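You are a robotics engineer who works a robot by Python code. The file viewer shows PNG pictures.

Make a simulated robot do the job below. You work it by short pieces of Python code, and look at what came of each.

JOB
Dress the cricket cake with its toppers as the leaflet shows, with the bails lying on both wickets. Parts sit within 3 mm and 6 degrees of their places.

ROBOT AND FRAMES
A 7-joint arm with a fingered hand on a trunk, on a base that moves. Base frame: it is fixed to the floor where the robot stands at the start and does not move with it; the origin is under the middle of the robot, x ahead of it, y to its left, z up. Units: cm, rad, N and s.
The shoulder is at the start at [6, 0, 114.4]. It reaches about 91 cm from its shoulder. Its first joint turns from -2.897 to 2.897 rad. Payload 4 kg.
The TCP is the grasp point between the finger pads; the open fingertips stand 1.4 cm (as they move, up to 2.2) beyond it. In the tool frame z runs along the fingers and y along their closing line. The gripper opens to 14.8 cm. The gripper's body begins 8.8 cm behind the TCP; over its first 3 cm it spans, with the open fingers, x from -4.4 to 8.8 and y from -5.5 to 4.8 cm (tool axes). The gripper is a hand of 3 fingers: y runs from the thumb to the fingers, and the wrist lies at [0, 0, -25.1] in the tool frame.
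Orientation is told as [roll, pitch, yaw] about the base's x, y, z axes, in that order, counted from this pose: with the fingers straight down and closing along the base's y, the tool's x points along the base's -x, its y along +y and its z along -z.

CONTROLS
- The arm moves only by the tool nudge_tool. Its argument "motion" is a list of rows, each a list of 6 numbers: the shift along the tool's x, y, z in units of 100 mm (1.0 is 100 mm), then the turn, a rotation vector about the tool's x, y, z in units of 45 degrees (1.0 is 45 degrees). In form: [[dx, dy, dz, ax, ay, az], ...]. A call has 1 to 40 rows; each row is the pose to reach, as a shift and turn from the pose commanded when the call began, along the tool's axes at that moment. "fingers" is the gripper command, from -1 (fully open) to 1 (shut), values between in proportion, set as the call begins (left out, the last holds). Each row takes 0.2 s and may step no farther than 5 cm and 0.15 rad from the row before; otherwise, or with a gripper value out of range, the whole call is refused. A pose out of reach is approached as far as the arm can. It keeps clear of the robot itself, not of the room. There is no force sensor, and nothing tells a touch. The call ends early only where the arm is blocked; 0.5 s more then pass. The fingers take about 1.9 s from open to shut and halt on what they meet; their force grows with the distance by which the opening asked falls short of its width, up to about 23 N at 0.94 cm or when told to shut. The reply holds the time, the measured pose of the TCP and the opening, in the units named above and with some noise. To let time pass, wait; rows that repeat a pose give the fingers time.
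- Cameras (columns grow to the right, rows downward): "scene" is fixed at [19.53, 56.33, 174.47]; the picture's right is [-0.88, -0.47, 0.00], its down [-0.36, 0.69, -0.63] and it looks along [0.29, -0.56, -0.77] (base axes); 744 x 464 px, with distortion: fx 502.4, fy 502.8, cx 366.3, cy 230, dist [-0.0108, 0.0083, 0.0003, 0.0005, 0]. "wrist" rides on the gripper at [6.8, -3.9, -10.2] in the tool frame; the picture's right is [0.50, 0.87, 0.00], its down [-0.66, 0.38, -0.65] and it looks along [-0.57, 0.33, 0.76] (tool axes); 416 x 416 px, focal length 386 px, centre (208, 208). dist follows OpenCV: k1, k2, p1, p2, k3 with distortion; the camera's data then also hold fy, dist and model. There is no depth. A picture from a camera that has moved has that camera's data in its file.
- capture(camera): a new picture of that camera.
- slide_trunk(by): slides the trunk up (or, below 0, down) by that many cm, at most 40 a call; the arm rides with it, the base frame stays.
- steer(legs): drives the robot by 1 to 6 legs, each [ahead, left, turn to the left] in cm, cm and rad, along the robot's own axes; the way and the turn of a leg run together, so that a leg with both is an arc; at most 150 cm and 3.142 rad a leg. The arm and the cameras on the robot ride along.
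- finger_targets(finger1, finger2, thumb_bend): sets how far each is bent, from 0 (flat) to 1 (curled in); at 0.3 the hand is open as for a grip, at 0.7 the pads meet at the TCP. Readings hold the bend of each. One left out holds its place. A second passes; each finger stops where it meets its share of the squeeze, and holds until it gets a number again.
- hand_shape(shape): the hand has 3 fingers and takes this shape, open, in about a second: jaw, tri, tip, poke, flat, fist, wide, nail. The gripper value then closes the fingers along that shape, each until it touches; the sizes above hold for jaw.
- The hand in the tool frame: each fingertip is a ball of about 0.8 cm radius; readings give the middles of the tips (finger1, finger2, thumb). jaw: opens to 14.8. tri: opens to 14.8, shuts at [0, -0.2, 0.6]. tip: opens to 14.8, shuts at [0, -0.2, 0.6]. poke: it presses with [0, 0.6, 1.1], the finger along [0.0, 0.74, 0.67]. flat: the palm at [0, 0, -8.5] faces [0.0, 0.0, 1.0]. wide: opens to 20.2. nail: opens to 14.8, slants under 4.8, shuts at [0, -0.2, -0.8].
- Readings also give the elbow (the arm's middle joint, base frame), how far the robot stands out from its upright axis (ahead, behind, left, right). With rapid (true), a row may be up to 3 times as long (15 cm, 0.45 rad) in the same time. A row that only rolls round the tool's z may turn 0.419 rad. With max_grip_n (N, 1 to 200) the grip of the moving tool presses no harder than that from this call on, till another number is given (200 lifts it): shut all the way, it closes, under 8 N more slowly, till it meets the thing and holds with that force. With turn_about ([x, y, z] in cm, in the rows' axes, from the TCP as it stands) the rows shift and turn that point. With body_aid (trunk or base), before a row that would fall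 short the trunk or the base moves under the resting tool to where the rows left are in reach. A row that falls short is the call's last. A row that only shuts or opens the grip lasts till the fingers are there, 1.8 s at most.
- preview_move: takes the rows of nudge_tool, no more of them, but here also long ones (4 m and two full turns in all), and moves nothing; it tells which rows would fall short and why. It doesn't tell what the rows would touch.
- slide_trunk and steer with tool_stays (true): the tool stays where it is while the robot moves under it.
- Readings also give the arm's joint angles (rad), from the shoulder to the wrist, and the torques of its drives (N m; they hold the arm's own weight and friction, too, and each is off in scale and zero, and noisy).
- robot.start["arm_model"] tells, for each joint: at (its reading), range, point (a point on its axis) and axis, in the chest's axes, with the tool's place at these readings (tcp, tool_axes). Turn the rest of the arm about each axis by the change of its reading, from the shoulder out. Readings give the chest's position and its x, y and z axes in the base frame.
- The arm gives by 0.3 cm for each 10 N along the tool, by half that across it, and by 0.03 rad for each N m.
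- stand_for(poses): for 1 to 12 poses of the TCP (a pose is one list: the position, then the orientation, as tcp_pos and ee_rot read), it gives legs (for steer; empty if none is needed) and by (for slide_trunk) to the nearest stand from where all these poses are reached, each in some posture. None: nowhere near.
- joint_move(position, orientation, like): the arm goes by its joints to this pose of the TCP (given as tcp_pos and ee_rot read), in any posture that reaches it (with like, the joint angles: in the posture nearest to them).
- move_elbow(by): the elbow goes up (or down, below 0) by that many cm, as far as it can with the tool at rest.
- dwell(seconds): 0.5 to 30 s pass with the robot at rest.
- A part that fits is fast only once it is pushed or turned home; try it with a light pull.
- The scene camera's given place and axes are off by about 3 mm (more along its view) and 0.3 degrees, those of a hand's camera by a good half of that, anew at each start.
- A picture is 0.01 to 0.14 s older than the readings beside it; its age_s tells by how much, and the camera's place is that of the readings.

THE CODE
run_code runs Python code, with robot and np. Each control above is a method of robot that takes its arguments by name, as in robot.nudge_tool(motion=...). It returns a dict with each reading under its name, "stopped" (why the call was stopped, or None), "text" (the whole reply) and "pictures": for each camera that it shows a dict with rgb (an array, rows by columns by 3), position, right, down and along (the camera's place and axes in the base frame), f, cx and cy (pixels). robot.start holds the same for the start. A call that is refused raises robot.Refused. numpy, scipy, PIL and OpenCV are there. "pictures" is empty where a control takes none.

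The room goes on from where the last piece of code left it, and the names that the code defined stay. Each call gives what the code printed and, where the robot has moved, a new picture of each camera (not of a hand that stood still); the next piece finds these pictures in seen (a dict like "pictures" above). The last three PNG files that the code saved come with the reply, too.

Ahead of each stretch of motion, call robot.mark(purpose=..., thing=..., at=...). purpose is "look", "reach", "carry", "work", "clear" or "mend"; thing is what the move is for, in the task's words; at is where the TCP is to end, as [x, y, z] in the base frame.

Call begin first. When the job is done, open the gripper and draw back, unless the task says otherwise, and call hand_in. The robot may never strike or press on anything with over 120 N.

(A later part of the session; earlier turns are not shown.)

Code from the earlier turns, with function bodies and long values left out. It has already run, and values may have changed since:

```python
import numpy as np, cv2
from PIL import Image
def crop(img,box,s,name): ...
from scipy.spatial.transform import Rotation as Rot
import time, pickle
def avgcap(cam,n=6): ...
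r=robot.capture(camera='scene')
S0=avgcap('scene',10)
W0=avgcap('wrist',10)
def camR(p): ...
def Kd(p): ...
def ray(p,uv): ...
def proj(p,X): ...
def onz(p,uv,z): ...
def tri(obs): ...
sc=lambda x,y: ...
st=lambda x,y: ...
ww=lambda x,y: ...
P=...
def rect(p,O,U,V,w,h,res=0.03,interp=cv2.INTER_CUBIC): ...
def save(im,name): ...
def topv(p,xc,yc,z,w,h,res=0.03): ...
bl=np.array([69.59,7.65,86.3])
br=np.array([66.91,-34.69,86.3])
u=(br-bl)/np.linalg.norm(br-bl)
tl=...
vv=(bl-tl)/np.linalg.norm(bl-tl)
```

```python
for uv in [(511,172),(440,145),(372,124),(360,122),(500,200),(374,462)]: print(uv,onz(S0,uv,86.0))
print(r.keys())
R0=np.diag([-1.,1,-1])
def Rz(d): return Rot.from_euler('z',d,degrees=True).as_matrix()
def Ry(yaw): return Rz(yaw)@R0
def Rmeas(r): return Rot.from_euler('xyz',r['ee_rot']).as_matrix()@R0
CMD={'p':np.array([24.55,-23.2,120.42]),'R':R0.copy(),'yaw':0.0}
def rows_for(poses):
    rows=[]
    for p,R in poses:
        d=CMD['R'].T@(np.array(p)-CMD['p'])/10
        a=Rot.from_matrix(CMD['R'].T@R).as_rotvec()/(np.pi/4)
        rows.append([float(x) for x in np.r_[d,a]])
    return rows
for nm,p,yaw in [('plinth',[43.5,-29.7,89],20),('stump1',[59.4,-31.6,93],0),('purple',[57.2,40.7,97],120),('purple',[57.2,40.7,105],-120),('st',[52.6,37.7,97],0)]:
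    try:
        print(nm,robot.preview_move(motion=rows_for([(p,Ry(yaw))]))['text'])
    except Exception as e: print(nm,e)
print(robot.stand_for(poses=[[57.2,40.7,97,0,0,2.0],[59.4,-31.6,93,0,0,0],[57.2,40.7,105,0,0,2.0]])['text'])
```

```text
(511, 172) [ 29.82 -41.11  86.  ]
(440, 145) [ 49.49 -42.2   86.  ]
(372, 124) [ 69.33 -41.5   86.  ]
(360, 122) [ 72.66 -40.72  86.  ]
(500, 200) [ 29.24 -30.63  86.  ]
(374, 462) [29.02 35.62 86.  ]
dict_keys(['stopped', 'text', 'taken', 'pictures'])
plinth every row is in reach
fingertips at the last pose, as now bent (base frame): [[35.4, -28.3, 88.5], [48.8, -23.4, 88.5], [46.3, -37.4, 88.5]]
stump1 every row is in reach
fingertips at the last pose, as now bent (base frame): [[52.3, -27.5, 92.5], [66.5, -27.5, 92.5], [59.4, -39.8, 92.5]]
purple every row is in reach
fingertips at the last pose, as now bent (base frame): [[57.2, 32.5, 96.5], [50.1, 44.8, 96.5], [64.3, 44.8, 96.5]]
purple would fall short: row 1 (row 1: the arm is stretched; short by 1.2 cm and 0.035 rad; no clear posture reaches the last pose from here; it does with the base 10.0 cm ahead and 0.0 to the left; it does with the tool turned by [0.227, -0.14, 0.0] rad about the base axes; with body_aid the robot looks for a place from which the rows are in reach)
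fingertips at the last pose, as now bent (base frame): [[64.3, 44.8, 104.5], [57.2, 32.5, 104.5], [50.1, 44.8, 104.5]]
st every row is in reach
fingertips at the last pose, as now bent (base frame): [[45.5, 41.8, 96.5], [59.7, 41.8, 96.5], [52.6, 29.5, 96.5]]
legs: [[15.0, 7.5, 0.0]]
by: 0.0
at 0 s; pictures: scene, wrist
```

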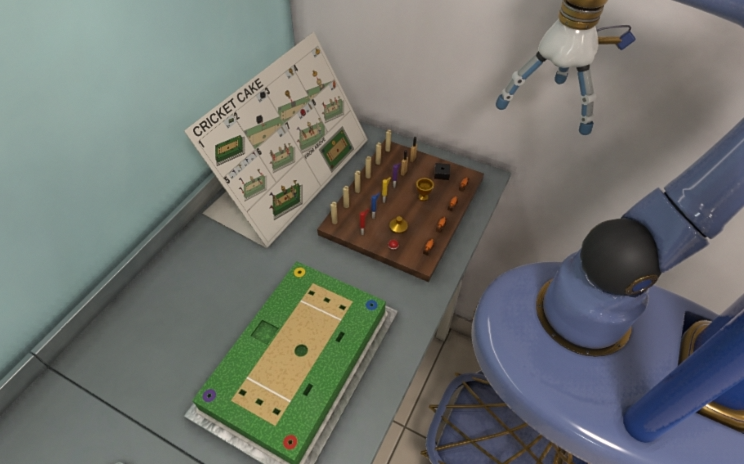

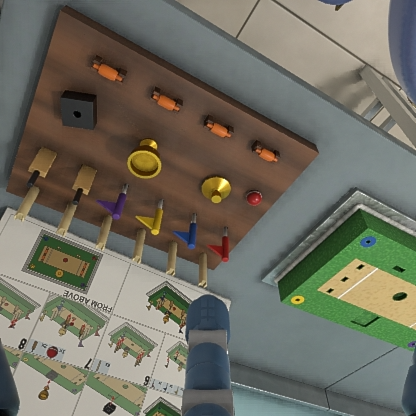

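```python
LOG=[]; VIEWS={'W0':W0}
def bez(C,n=300):
    C=np.array(C,float); t=np.linspace(0,1,n)[:,None]
    from math import comb
    m=len(C)-1
    return sum(comb(m,i)*(1-t)**(m-i)*t**i*C[i] for i in range(m+1))
def blend(pts,rad):
    pts=[np.array(p,float) for p in pts]; out=[pts[0]]
    def line(a,b): return [a+(b-a)*t for t in np.linspace(0,1,60)[1:]]
    for i in range(1,len(pts)-1):
        a,b,c=pts[i-1],pts[i],pts[i+1]
        la=np.linalg.norm(b-a); lc=np.linalg.norm(c-b)
        r_=rad[i-1] if hasattr(rad,'__len__') else rad
        ra=min(r_,la*(0.999 if i==1 else .5)); rc=min(r_,lc*(0.999 if i==len(pts)-2 else .5))
        s=b+(a-b)/la*ra; e=b+(c-b)/lc*rc
        out+=line(out[-1],s); out+=list(bez([s,b,e],60)[1:])
    out+=line(out[-1],pts[-1]); return np.array(out)
def plan(pts,yaw=None,rad=4,vmax=4.0,acc=1.0,ywin=(0,1),tilt=None,vend=None):
    P=blend([CMD['p']]+list(pts),rad)
    s=np.r_[0,np.cumsum(np.linalg.norm(np.diff(P,axis=0),axis=1))]; L=max(s[-1],1e-6)
    y0=CMD['yaw']; y1=y0 if yaw is None else yaw
    t0=CMD.get('tilt',np.zeros(3)); t1=t0 if tilt is None else np.array(tilt,float)
    ss=np.linspace(0,L,2000); u=np.clip((ss/L-ywin[0])/(ywin[1]-ywin[0]),0,1)
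    # nearly linear blend with soft ends
    w=np.clip(np.minimum(u,1-u)/0.15,0,1); f=np.cumsum(w); f=f/f[-1]
    ang=(abs(np.radians(y1-y0))+np.linalg.norm(t1-t0))*np.gradient(f,ss)
    v=np.minimum(vmax,0.135/np.maximum(ang,1e-9)); v[0]=v[-1]=0.02
    ds=ss[1]
    for i in range(1,len(v)): v[i]=min(v[i],np.sqrt(v[i-1]**2+2*acc*ds))
    for i in range(len(v)-2,-1,-1): v[i]=min(v[i],np.sqrt(v[i+1]**2+2*acc*ds))
    T=np.r_[0,np.cumsum(ds/(0.5*(v[1:]+v[:-1])))]
    n=max(1,int(np.ceil(T[-1]))); tk=np.linspace(0,T[-1],n+1)[1:]
    sk=np.interp(tk,T,ss); fk=np.interp(sk,ss,f)
    out=[]
    for a,b in zip(sk,fk):
        p=np.array([np.interp(a,s,P[:,j]) for j in range(3)]); y=y0+(y1-y0)*b; tt=t0+(t1-t0)*b
        out.append((p,Rot.from_rotvec(tt).as_matrix()@Ry(y),y,tt))
    return out
def gapcmd(g): return float(np.clip(1-2*g/14.8,-1,1))
def show(r):
    print('t',r['clock'],'stop',r['stopped'],'tcp',r['tcp_pos'],'cmd',np.round(CMD['p'],2),'rot',np.round(np.degrees(r['ee_rot']),1),'gap',r['finger_gap'],'\n  tips',r['fingertips'],'bend',r['bend'],'\n  q',r['joint angles'],'tau',r['joint torques'],'chest',r['chest position'])
def run(pl,gap=None,fingers=None,quiet=False,**kw):
    global LAST
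    if gap is not None: fingers=gapcmd(gap)
    for i in range(0,len(pl),40):
        ch=pl[i:i+40]; a=dict(kw)
        if fingers is not None and i==0: a['fingers']=fingers
        r=robot.nudge_tool(motion=rows_for([(c[0],c[1]) for c in ch]),**a)
        LAST=r
        CMD['p'],CMD['R'],CMD['yaw'],CMD['tilt']=ch[-1]
        LOG.append(({k:v for k,v in r.items() if k!='pictures'},dict(CMD)))
        if r['stopped']: print('STOPPED',r['text']); break
    if not quiet: show(r)
    return r
def go(pts,yaw=None,gap=None,fingers=None,rad=4,vmax=4.0,acc=1.0,ywin=(0,1),tilt=None,**kw):
    return run(plan(pts,yaw,rad,vmax,acc,ywin,tilt),gap,fingers,**kw)
def hold(n=1,**kw): return run([(CMD['p'],CMD['R'],CMD['yaw'],CMD.get('tilt',np.zeros(3)))]*n,**kw)
robot.mark(purpose='reach',thing='plinth',at=[43.4,-29.7,99])
r=go([[43.4,-29.7,108],[43.4,-29.7,99]],yaw=19.8,gap=5.6,rad=8)
print(r['text']); print(r['pictures'].keys())
VIEWS['W1']=W1=avgcap('wrist',4); S1=avgcap('scene',4)
for q in W1['all']: print(q['position'],np.round(q['right'],4).tolist(),np.round(q['along'],4).tolist())
crop(W1['rgb'],(0,0,416,416),3,'w.png'); crop(S1['rgb'],(360,40,540,220),6,'s.png')
```

```text
t 2.8 stop None tcp [43.43, -29.72, 99.12] cmd [ 43.4 -29.7  99. ] rot [-0.1  0.2 19.7] gap 5.6 
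  tips [[3.05, 1.83, 0.63], [-3.16, 1.81, 0.69], [-0.05, -3.63, 0.68]] bend [0.55, 0.55, 0.54] 
  q [-1.667, -0.96, -1.881, 1.71, -0.972, 1.241, -1.881] tau [0.52, 11.85, 7.36, -2.03, -0.1, 0.02, 0.12] chest [-0.01, -0.0, 114.26]
clock: 2.8
tcp_pos: [43.43, -29.72, 99.12]
ee_rot: [-0.001, 0.003, 0.344]
finger_gap: 5.6
shape: jaw
bend: [0.55, 0.55, 0.54]
fingertips: [[3.05, 1.83, 0.63], [-3.16, 1.81, 0.69], [-0.05, -3.63, 0.68]]
joint angles: [-1.667, -0.96, -1.881, 1.71, -0.972, 1.241, -1.881]
joint torques: [0.52, 11.85, 7.36, -2.03, -0.1, 0.02, 0.12]
elbow: [12.08, -27.79, 132.83]
joints allow a turn about the tool's z of: [5.236, -1.222]
trunk travel left (down, up): [-57.9, 1.1]
robot x, y, heading: [-0.26, 0.27, 0.003]
stands out: [48.8, 28.5, 32.2, 38.3]
chest position: [-0.01, -0.0, 114.26]
chest axes: [[1.0, 0.0, -0.0001], [0.0, 1.0, 0.0], [0.0001, 0.0, 1.0]]
dict_keys([])
[ 38.32 -35.58 109.21] [-0.7623, 0.6471, 0.0008] [0.421, 0.4968, -0.7589]
[ 38.32 -35.58 109.21] [-0.7623, 0.6471, 0.0008] [0.421, 0.4968, -0.7589]
[ 38.32 -35.58 109.21] [-0.7623, 0.6471, 0.0008] [0.421, 0.4968, -0.7589]
[ 38.32 -35.58 109.21] [-0.7623, 0.6471, 0.0008] [0.421, 0.4968, -0.7589]
at 3 s; pictures: scene, wrist, w.png, s.png
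```

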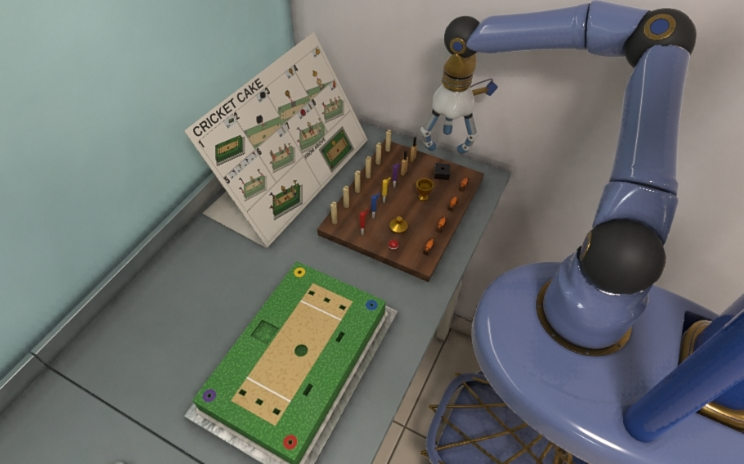

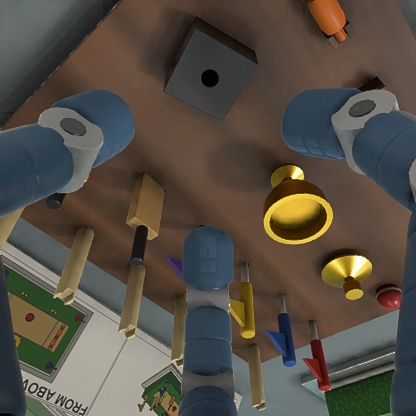

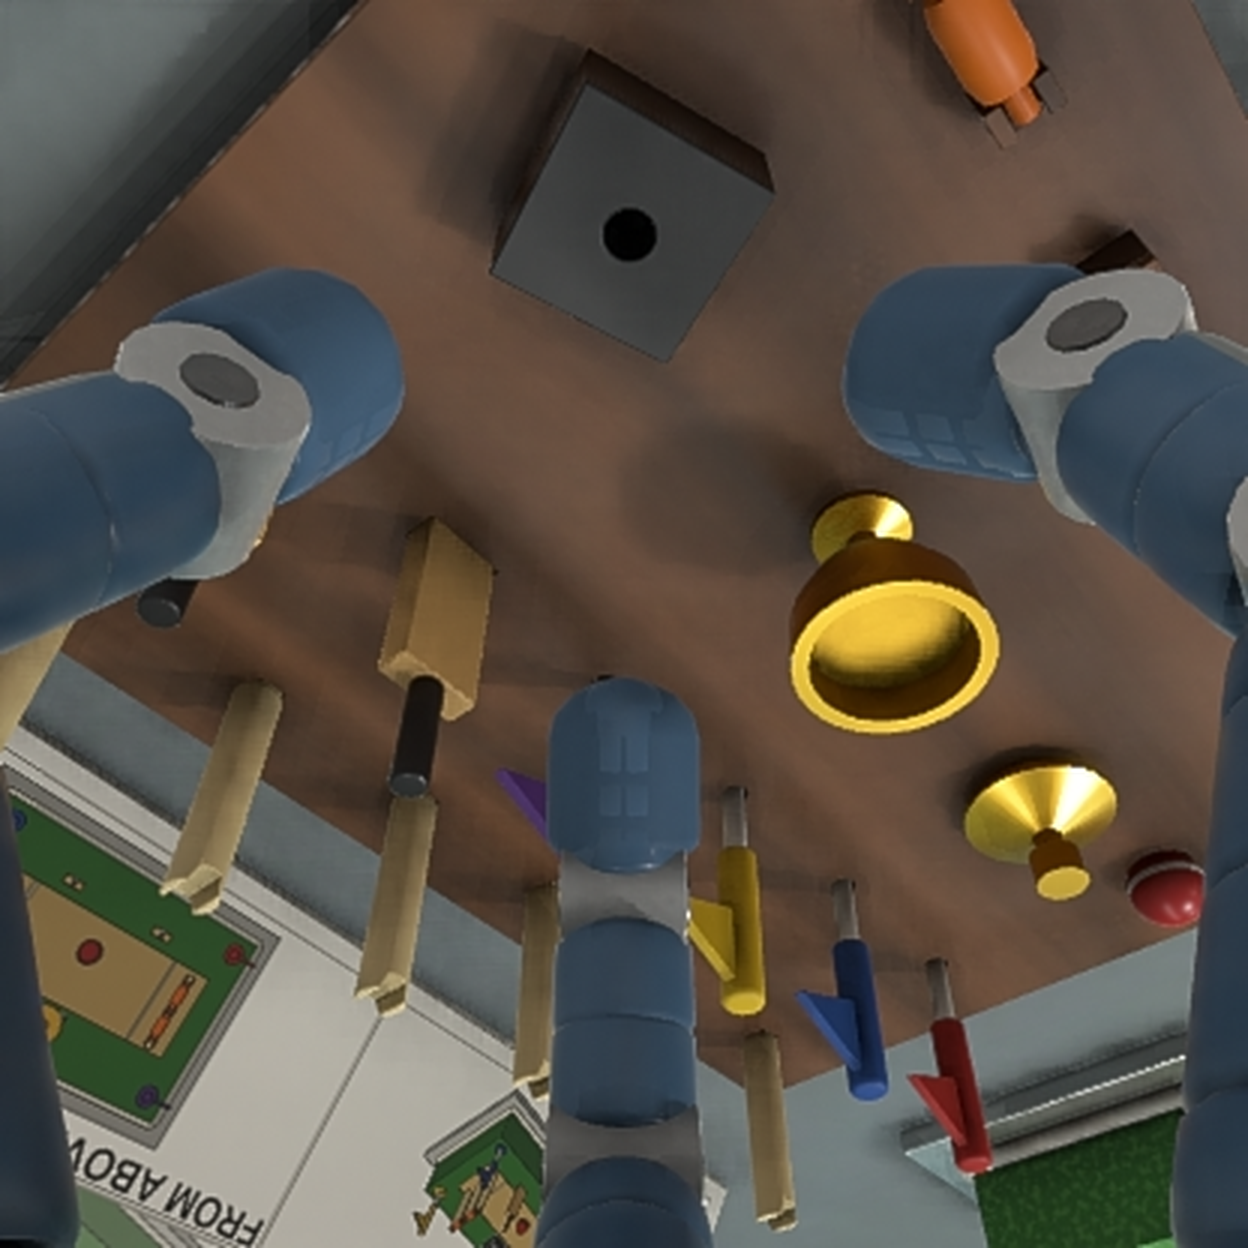

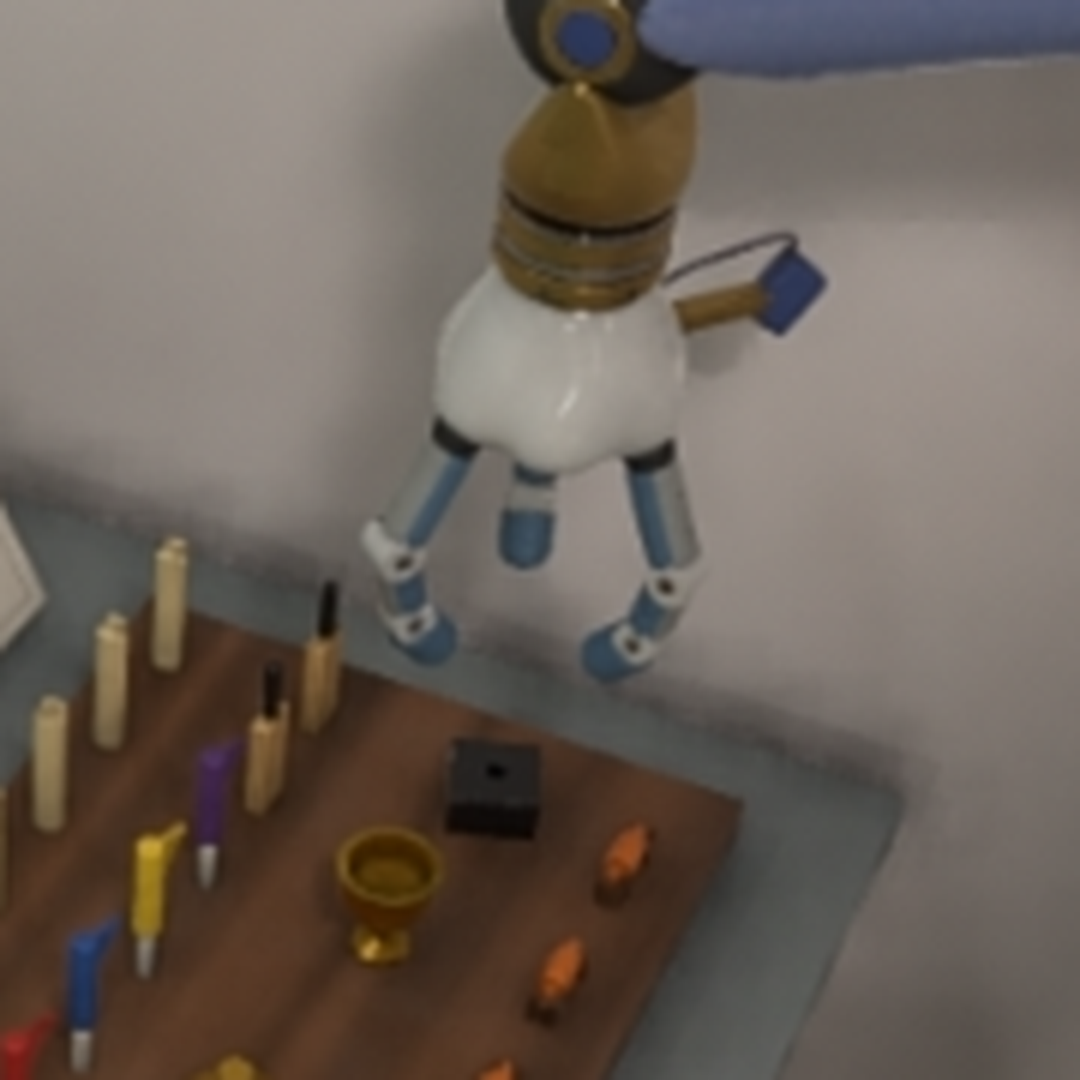

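```python
from scipy.optimize import least_squares
from scipy.ndimage import map_coordinates, gaussian_filter
from PIL import ImageDraw
CAL={'w':np.zeros(6),'s':np.zeros(6)}
def cal(p,c=None):
    if c is None: c=CAL['s' if 'dist' in p and p['rgb'].shape[1]>500 else 'w']
    R=camR(p); q=dict(p); R2=R@Rot.from_rotvec(np.radians(c[3:6])).as_matrix()
    q['position']=np.array(p['position'])+R@c[:3]; q['right'],q['down'],q['along']=R2.T
    return q
def circ(x,y,z,r,a0=0,a1=360,n=36):
    a=np.radians(np.linspace(a0,a1,n,endpoint=False)+(a1-a0)/n/2)
    return np.stack([x+r*np.cos(a),y+r*np.sin(a),z+0*a],1),np.stack([-np.sin(a),np.cos(a),0*a],1)
def seg(A,B,n=10,m=0.12):
    A=np.array(A,float);B=np.array(B,float); t=np.linspace(m,1-m,n)[:,None]
    return A+(B-A)*t,np.tile((B-A)/np.linalg.norm(B-A),(n,1))
def cat(L): return np.vstack([a for a,b in L]),np.vstack([b for a,b in L])
def rcorn(x,y,z,a,b,th):
    return [np.array([x,y,z])+Rz(th)@np.array([i*a/2,j*b/2,0]) for i,j in [(1,-1),(1,1),(-1,1),(-1,-1)]]
def rectf(x,y,z,a,b,th,n=8,sides=(0,1,2,3),m=0.15):  # sides: +x,+y,-x,-y
    C=rcorn(x,y,z,a,b,th); return cat([seg(C[i],C[(i+1)%4],n,m) for i in sides])
def cyl(c,A,B,r,n=10,sides=(1,-1),r2=None):
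    A=np.array(A,float);B=np.array(B,float); d=(B-A)/np.linalg.norm(B-A); v=c['position']-A; v=v-d*(v@d); D=np.linalg.norm(v); v/=D; w=np.cross(d,v)
    if r2 is None: r2=r
    o=lambda r,s: r*(v*r/D+s*w*np.sqrt(1-(r/D)**2))
    return cat([seg(A+o(r,s),B+o(r2,s),n,0.0) for s in sides])
def search(c,X,T,w=3,thr=4,sig=0.6):
    key='_sm'
    img=gaussian_filter(c['rgb'].astype(float),(sig,sig,0))
    u=proj(c,X); t=proj(c,X+0.01*T)-u; t/=np.linalg.norm(t,axis=1)[:,None]; n=np.stack([t[:,1],-t[:,0]],1)
    s=np.arange(-w-1,w+1.01,0.25)
    prof=0
    for k in (-1,0,1):
        Q=u[:,None]+s[None,:,None]*n[:,None]+k*0.7*t[:,None]-0.5
        prof=prof+np.stack([map_coordinates(img[...,ch],[Q[...,1],Q[...,0]],order=3,mode='nearest') for ch in range(3)],-1)/3
    g=np.linalg.norm(prof[:,4:]-prof[:,:-4],axis=-1); ss=s[2:-2]
    gw=g*np.exp(-0.5*(ss/(1.2*w))**2)
    ismax=np.zeros_like(g,bool); ismax[:,1:-1]=(g[:,1:-1]>=g[:,:-2])&(g[:,1:-1]>=g[:,2:])
    i=np.argmax(gw*ismax,1); ar=np.arange(len(i)); ok=ismax[ar,i]&(g[ar,i]>thr); i=np.clip(i,1,len(ss)-2)
    a,b,cc=g[ar,i-1],g[ar,i],g[ar,i+1]; off=ss[i]+0.25*0.5*(a-cc)/np.minimum(a-2*b+cc,-1e-9)*(ok)
    H,W_=img.shape[:2]; ok&=(u[:,0]>3)&(u[:,0]<W_-3)&(u[:,1]>3)&(u[:,1]<H-3)
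    if c.get('mask') is not None:
        ok&=~c['mask'][np.clip(u[:,1].astype(int),0,H-1),np.clip(u[:,0].astype(int),0,W_-1)]
    return u+off[:,None]*n,n,ok
def fit(items,x0,ws=(4,2.5,1.5),prior=None,thr=4,fs=0.3,verbose=True):
    # items: list of (view, fn(x,cam)->(X,T))
    x=np.array(x0,float)
    for w in ws:
        D=[]
        for v,fn in items:
            c=cal(v); X,T=fn(x,c); D.append((c,fn)+search(c,X,T,w,thr))
        def res(x):
            o=[(((proj(c,fn(x,c)[0])-t)*n).sum(1))[ok] for c,fn,t,n,ok in D]
            if prior is not None: o.append(np.atleast_1d(prior(x)))
            return np.concatenate(o)
        s=least_squares(res,x,loss='cauchy',f_scale=max(fs,w/6)); x=s.x
    rr=res(x)
    if verbose: print('  fit',np.round(x,3).tolist(),'n',len(rr),'med|r|',round(np.median(abs(rr)),2),'inl',round(np.mean(abs(rr)<0.6),2))
    fit.D=D; return x
def overlay(v,L,box=None,s=4,name='o.png',pts=None):
    c=cal(v); H,W_=c['rgb'].shape[:2]
    if box is None: box=(0,0,W_,H)
    x0,y0,x1,y1=[int(b) for b in box]; x0=max(x0,0);y0=max(y0,0);x1=min(x1,W_);y1=min(y1,H)
    im=Image.fromarray(c['rgb'][y0:y1,x0:x1]).resize((int((x1-x0)*s),int((y1-y0)*s)),Image.BICUBIC); d=ImageDraw.Draw(im)
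    cols=['red','cyan','magenta','lime','white','yellow']
    for k,X in enumerate(L):
        if isinstance(X,tuple): X=X[0]
        for u in proj(c,np.array(X).reshape(-1,3)):
            a,b=(u[0]-x0)*s,(u[1]-y0)*s; d.ellipse([a-1.5,b-1.5,a+1.5,b+1.5],fill=cols[k%6])
    if name: im.save(name)
    return im
Q={'plinth hole':(ww(231,343),ww(630,235),st(826,321)),'c1':(ww(183,293),ww(587,84),None),'c2':(ww(289,288),ww(775,191),None),'c3':(ww(280,388),ww(668,362),None),'c4':(ww(187,377),ww(490,272),None),
'cup':(ww(433,492),ww(895,655),st(720,417)),'knob':(ww(649,596),ww(1062,882),st(565,620)),'red':(ww(676,777),ww(973,1163),st(346,592)),'blue':(ww(575,738),ww(869,1089),st(414,491)),'yel':(ww(465,696),ww(744,1002),st(480,392)),
'bat2':(ww(227,606),ww(409,785),st(603,216)),'bat1':(ww(91,553),ww(159,609),st(659,135))}
for k,(a,b,c) in Q.items(): print(k,*tri([(W0,a),(W1,b)]))
```

```text
plinth hole [ 43.16 -29.7   90.43] [array([-0. , -0.1]), array([-0. ,  0.3])]
c1 [ 42.19 -31.88  90.24] [array([-0.1, -0.2]), array([0. , 0.6])]
c2 [ 40.92 -28.42  89.02] [array([0.7, 2. ]), array([ 0.5, -4.7])]
c3 [ 44.17 -27.44  90.32] [array([-0., -0.]), array([-0.,  0.])]
c4 [ 45.39 -30.74  90.46] [array([-0.1, -0.3]), array([-0.1,  0.6])]
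cup [ 44.09 -20.66  92.58] [array([ 0. , -0.3]), array([-0.2,  0.6])]
knob [45.47 -9.85 91.09] [array([ 0., -0.]), array([-0. ,  0.1])]
red [51.81 -4.68 94.58] [array([-0. ,  0.1]), array([ 0. , -0.1])]
blue [ 51.83 -10.01  94.56] [array([ 0.1, -0.1]), array([-0.1,  0.2])]
yel [ 51.78 -15.45  94.64] [array([ 0.1, -0.3]), array([-0.3,  0.5])]
bat2 [ 51.55 -25.99  95.17] [array([-0.1,  0.2]), array([ 0.2, -0.4])]
bat1 [ 51.62 -31.36  95.06] [array([ 0. , -0.1]), array([-0.1,  0.1])]
at 3 s; pictures: none, as the robot has not moved
```

```python
MOUNT_p=np.array([6.755,-3.9,-10.2]); 
_a=np.radians(40.9); _rad=np.array([np.cos(np.radians(-30)),np.sin(np.radians(-30)),0]); 
_al=-_rad*np.sin(_a)+np.array([0,0,np.cos(_a)]); _ri=np.array([0.5,0.8660254,0]); MOUNT_R=np.stack([_ri,np.cross(_al,_ri),_al],1)
def toolpose(v):
    R=camR(v)@MOUNT_R.T; return np.array(v['position'])-R@MOUNT_p,R
def ypr(R): return np.degrees(Rot.from_matrix(R@R0.T).as_euler('xyz'))
for v in (W0,W1):
    p,R=toolpose(v); print(p,ypr(R))
def sph(c,C,r,n=48,a0=0,a1=360):
    C=np.array(C,float); v=C-c['position']; D=np.linalg.norm(v); v/=D
    e1=c['right']-v*(v@c['right']); e1/=np.linalg.norm(e1); e2=np.cross(v,e1)
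    a=np.radians(np.linspace(a0,a1,n,endpoint=False))[:,None]; rr=r*np.sqrt(1-(r/D)**2)
    return C-v*r*r/D+rr*(np.cos(a)*e1+np.sin(a)*e2), -np.sin(a)*e1+np.cos(a)*e2
pl=lambda x,c: cat([rectf(x[0],x[1],x[2],x[3],x[3],x[4]),circ(x[0],x[1],x[2],x[5],n=16)])
xp=fit([(W0,pl),(W1,pl)],[43.2,-29.7,90.4,3.5,19.8,0.45],ws=(2.5,1.5,1),thr=2)
p,R=toolpose(W1); rr=3.6
tips=[p+R@np.array(t) for t in [[rr*.866,rr*.5,.65],[-rr*.866,rr*.5,.65],[0,-rr,.65]]]
overlay(W1,[pl(xp,0)]+[sph(cal(W1),t,0.8) for t in tips],(80,0,340,300),4.5,'o.png')
overlay(W0,[pl(xp,0)],(40,70,120,150),10,'o2.png')
```

```text
[ 24.54 -23.18 120.44] [-0.03 -0.   -0.04]
[ 43.33 -29.67  98.97] [-0.1   0.26 19.67]
  fit [43.187, -29.666, 90.352, 3.521, 20.274, 0.439] n 96 med|r| 0.14 inl 0.96
at 3 s; pictures: o.png, o2.png
```

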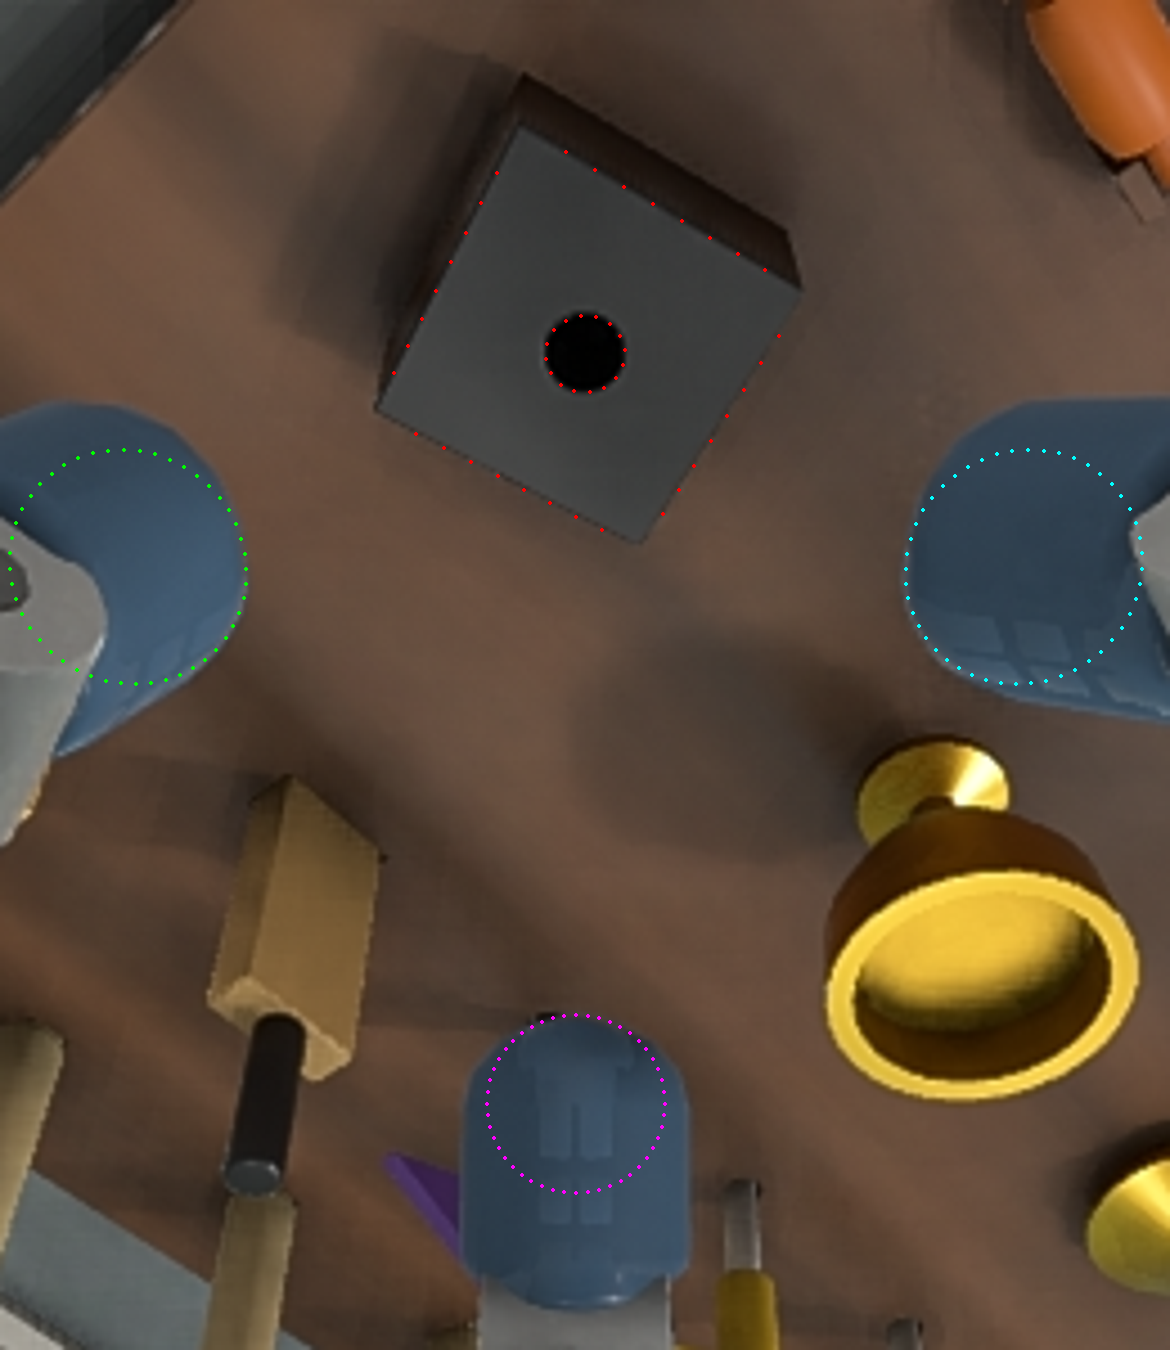

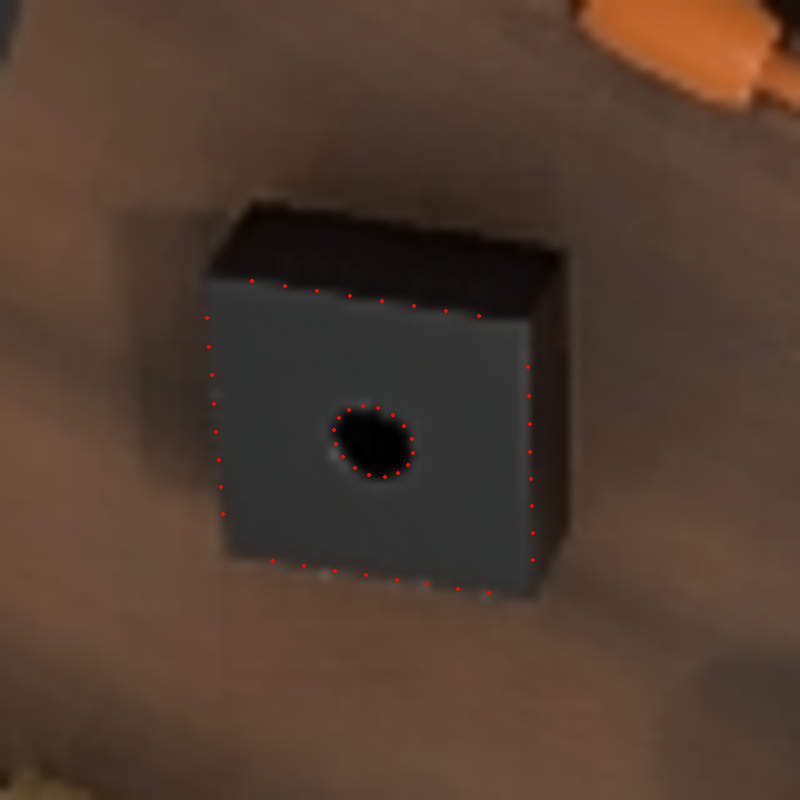

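```python
fb=lambda x,c: rectf(xp[0],xp[1],x[0],xp[3],xp[3],xp[4],sides=(2,))
print(fit([(W0,fb),(W1,fb)],[88.3],ws=(3,1.5),thr=2))
# tray top outline
def trayf(sides): return lambda x,c: rectf(x[0],x[1],x[2],x[3],x[4],x[5],n=14,sides=sides,m=.05)
for uv in [(181,29),(957,459),(643,809),(20,572)]: print(onz(W0,ww(*uv),88.3))
for uv in [(497,421),(593,468),(530,565),(426,514)]: print('recess',onz(S0,sc(*uv),92.1))
for k in ['yellow ring','blue ring','h1','h2','h3','bat1','ballh']: print(k,onz(W0,P[k][1],92.1),onz(S0,P[k][0],92.1))
W1b=avgcap('wrist',2); p,R=toolpose(W1b); print(p,ypr(R))
crop(W0['rgb'],(260,180,416,360),8,'w.png')
crop(W1['rgb'],(0,200,160,400),7,'w2.png')
```

```text
fit [88.369] n 16 med|r| 0.15 inl 1.0
[88.37]
[ 34.12 -34.81  88.3 ]
[34.23 -1.05 88.3 ]
[60.93 -0.99 88.3 ]
[ 60.85 -34.78  88.3 ]
recess [57.77 24.78 92.1 ]
recess [54.25 24.74 92.1 ]
recess [54.1 28.3 92.1]
recess [57.83 28.38 92.1 ]
yellow ring [56.8  12.65 92.1 ] [57.53 12.55 92.1 ]
blue ring [40.78 12.58 92.1 ] [41.49 12.5  92.1 ]
h1 [52.18 15.6  92.1 ] [52.91 15.57 92.1 ]
h2 [48.82 15.63 92.1 ] [49.51 15.54 92.1 ]
h3 [45.4  15.63 92.1 ] [46.09 15.54 92.1 ]
bat1 [42.76 20.99 92.1 ] [43.46 21.05 92.1 ]
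ballh [47.57 26.63 92.1 ] [48.25 26.59 92.1 ]
[ 43.33 -29.67  98.97] [-0.1   0.26 19.67]
at 3 s; pictures: w.png, w2.png
```

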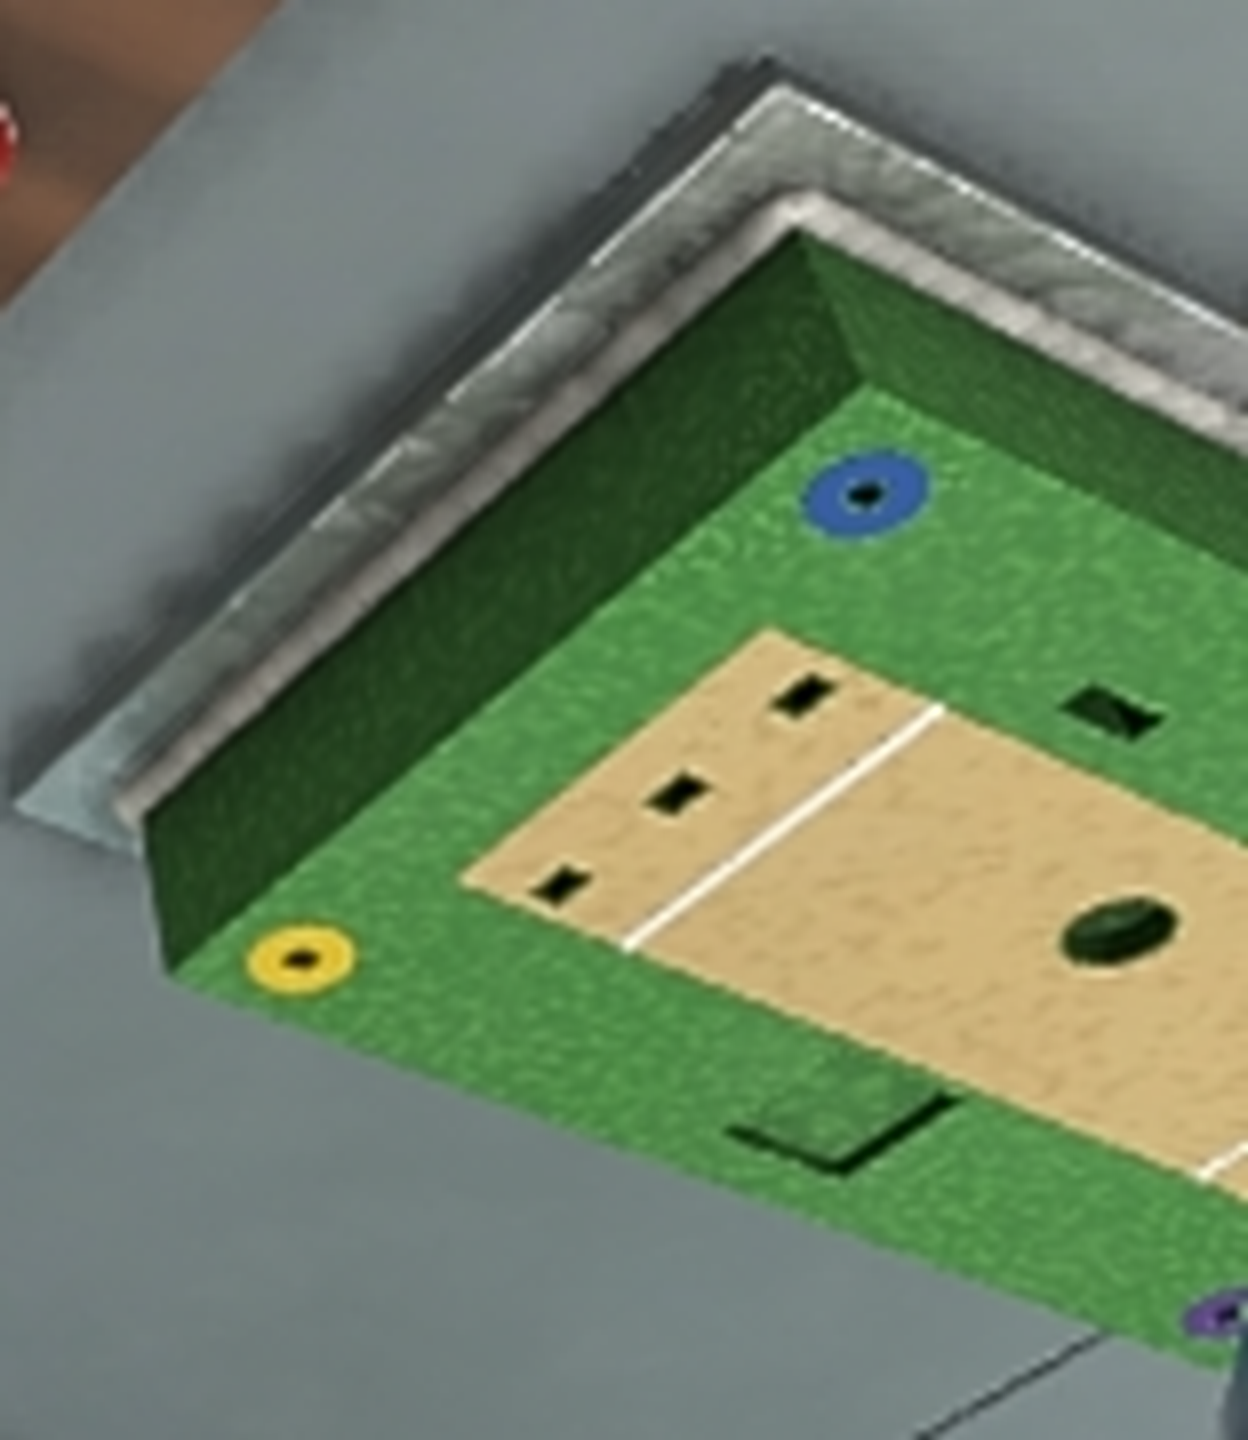

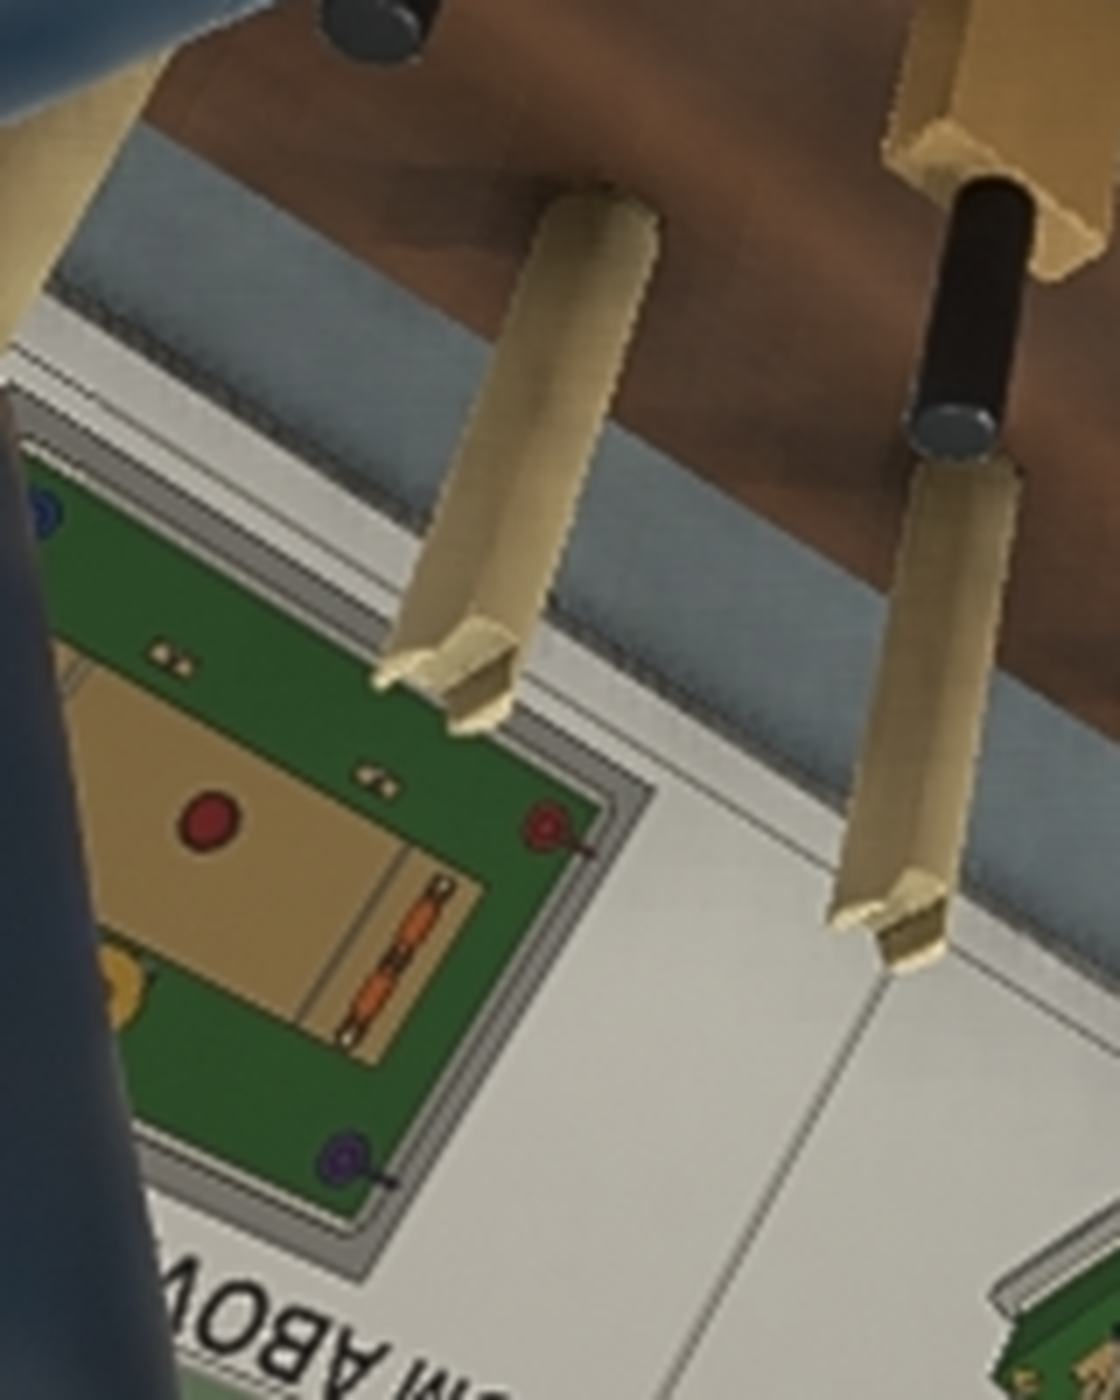

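```python
robot.mark(purpose='reach',thing='plinth',at=[43.26,-29.82,90.4])
r=go([[43.26,-29.82,90.4]],yaw=20.3,vmax=2.5,acc=0.7)
def look(name,n=3):
    time.sleep(0.3)
    v=avgcap('wrist',n); VIEWS[name]=v; p,R=toolpose(v); v['tp']=p; v['tR']=R; v['read']={k:x for k,x in LAST.items() if k!='pictures'}; v['cmd']=dict(CMD)
    print(name,'tool',np.round(p,3).tolist(),np.round(ypr(R),2).tolist(),'spread',np.round(np.ptp([q['position'] for q in v['all']],0),2)); return v
W2=look('W2')
overlay(W2,[pl(xp,0)],None,3,'o.png')
```

```text
t 4.5 stop None tcp [43.39, -29.79, 90.24] cmd [ 43.26 -29.82  90.4 ] rot [ 0.1  0.3 20.2] gap 5.6 
  tips [[3.05, 1.83, 0.63], [-3.16, 1.81, 0.69], [-0.05, -3.63, 0.68]] bend [0.55, 0.55, 0.54] 
  q [-1.714, -1.084, -2.007, 1.756, -1.115, 1.105, -1.815] tau [0.13, 12.84, 7.64, -1.76, -0.16, 0.04, 0.09] chest [-0.01, -0.01, 114.26]
W2 tool [43.336, -29.697, 90.428] [0.11, 0.33, 20.24] spread [0. 0. 0.]
at 5 s; pictures: scene, wrist, o.png
```

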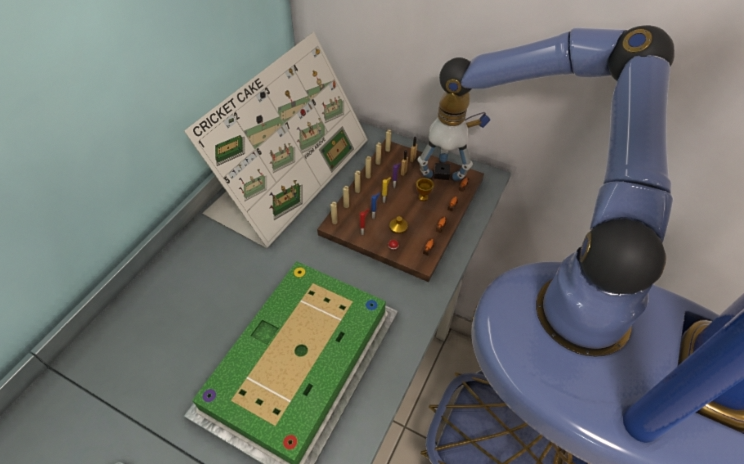

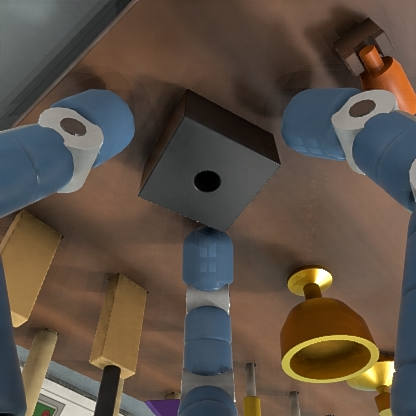

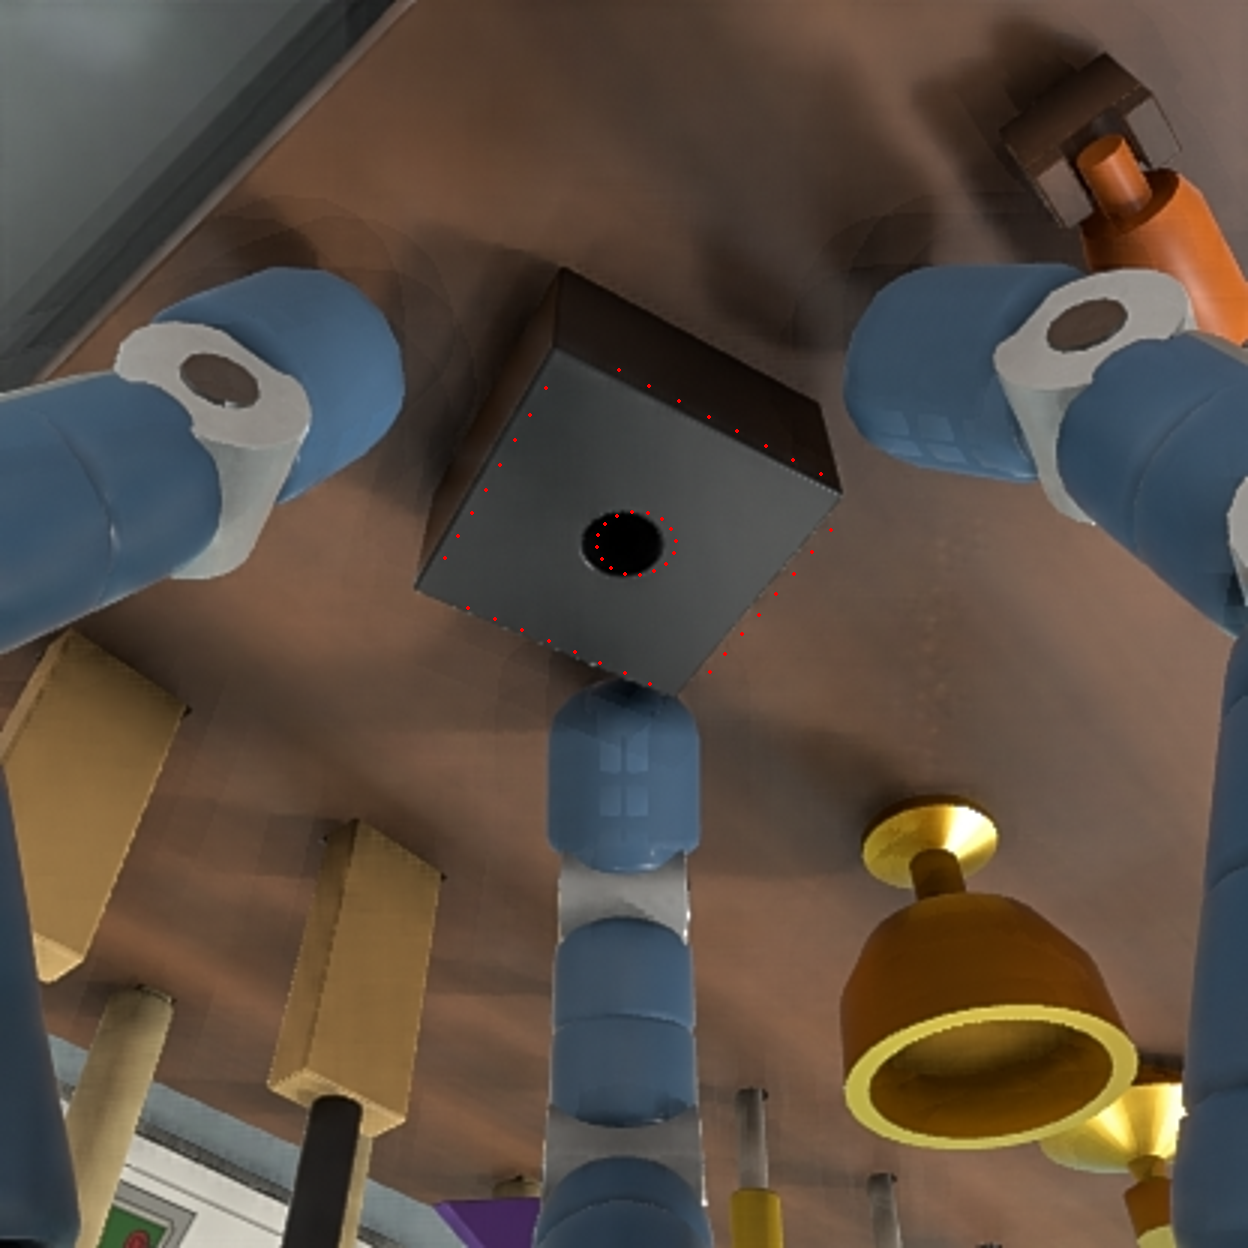

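```python
robot.mark(purpose='reach',thing='plinth',at=[43.26,-29.82,90.4])
r=hold(1,fingers=1.0,max_grip_n=12)
W3=look('W3')
overlay(W3,[],None,3,'o.png')
```

```text
t 6.3 stop None tcp [43.39, -29.81, 90.26] cmd [ 43.26 -29.82  90.4 ] rot [ 0.   0.3 20.2] gap 3.74 
  tips [[2.29, 1.25, 0.51], [-2.24, 1.23, 0.46], [-0.08, -2.3, 0.45]] bend [0.6, 0.6, 0.61] 
  q [-1.714, -1.082, -2.007, 1.756, -1.115, 1.103, -1.815] tau [-0.08, 12.42, 7.53, -1.91, -0.06, 0.09, 0.09] chest [-0.01, -0.01, 114.26]
W3 tool [43.331, -29.715, 90.456] [0.05, 0.32, 20.25] spread [0. 0. 0.]
at 6 s; pictures: scene, wrist, o.png
```

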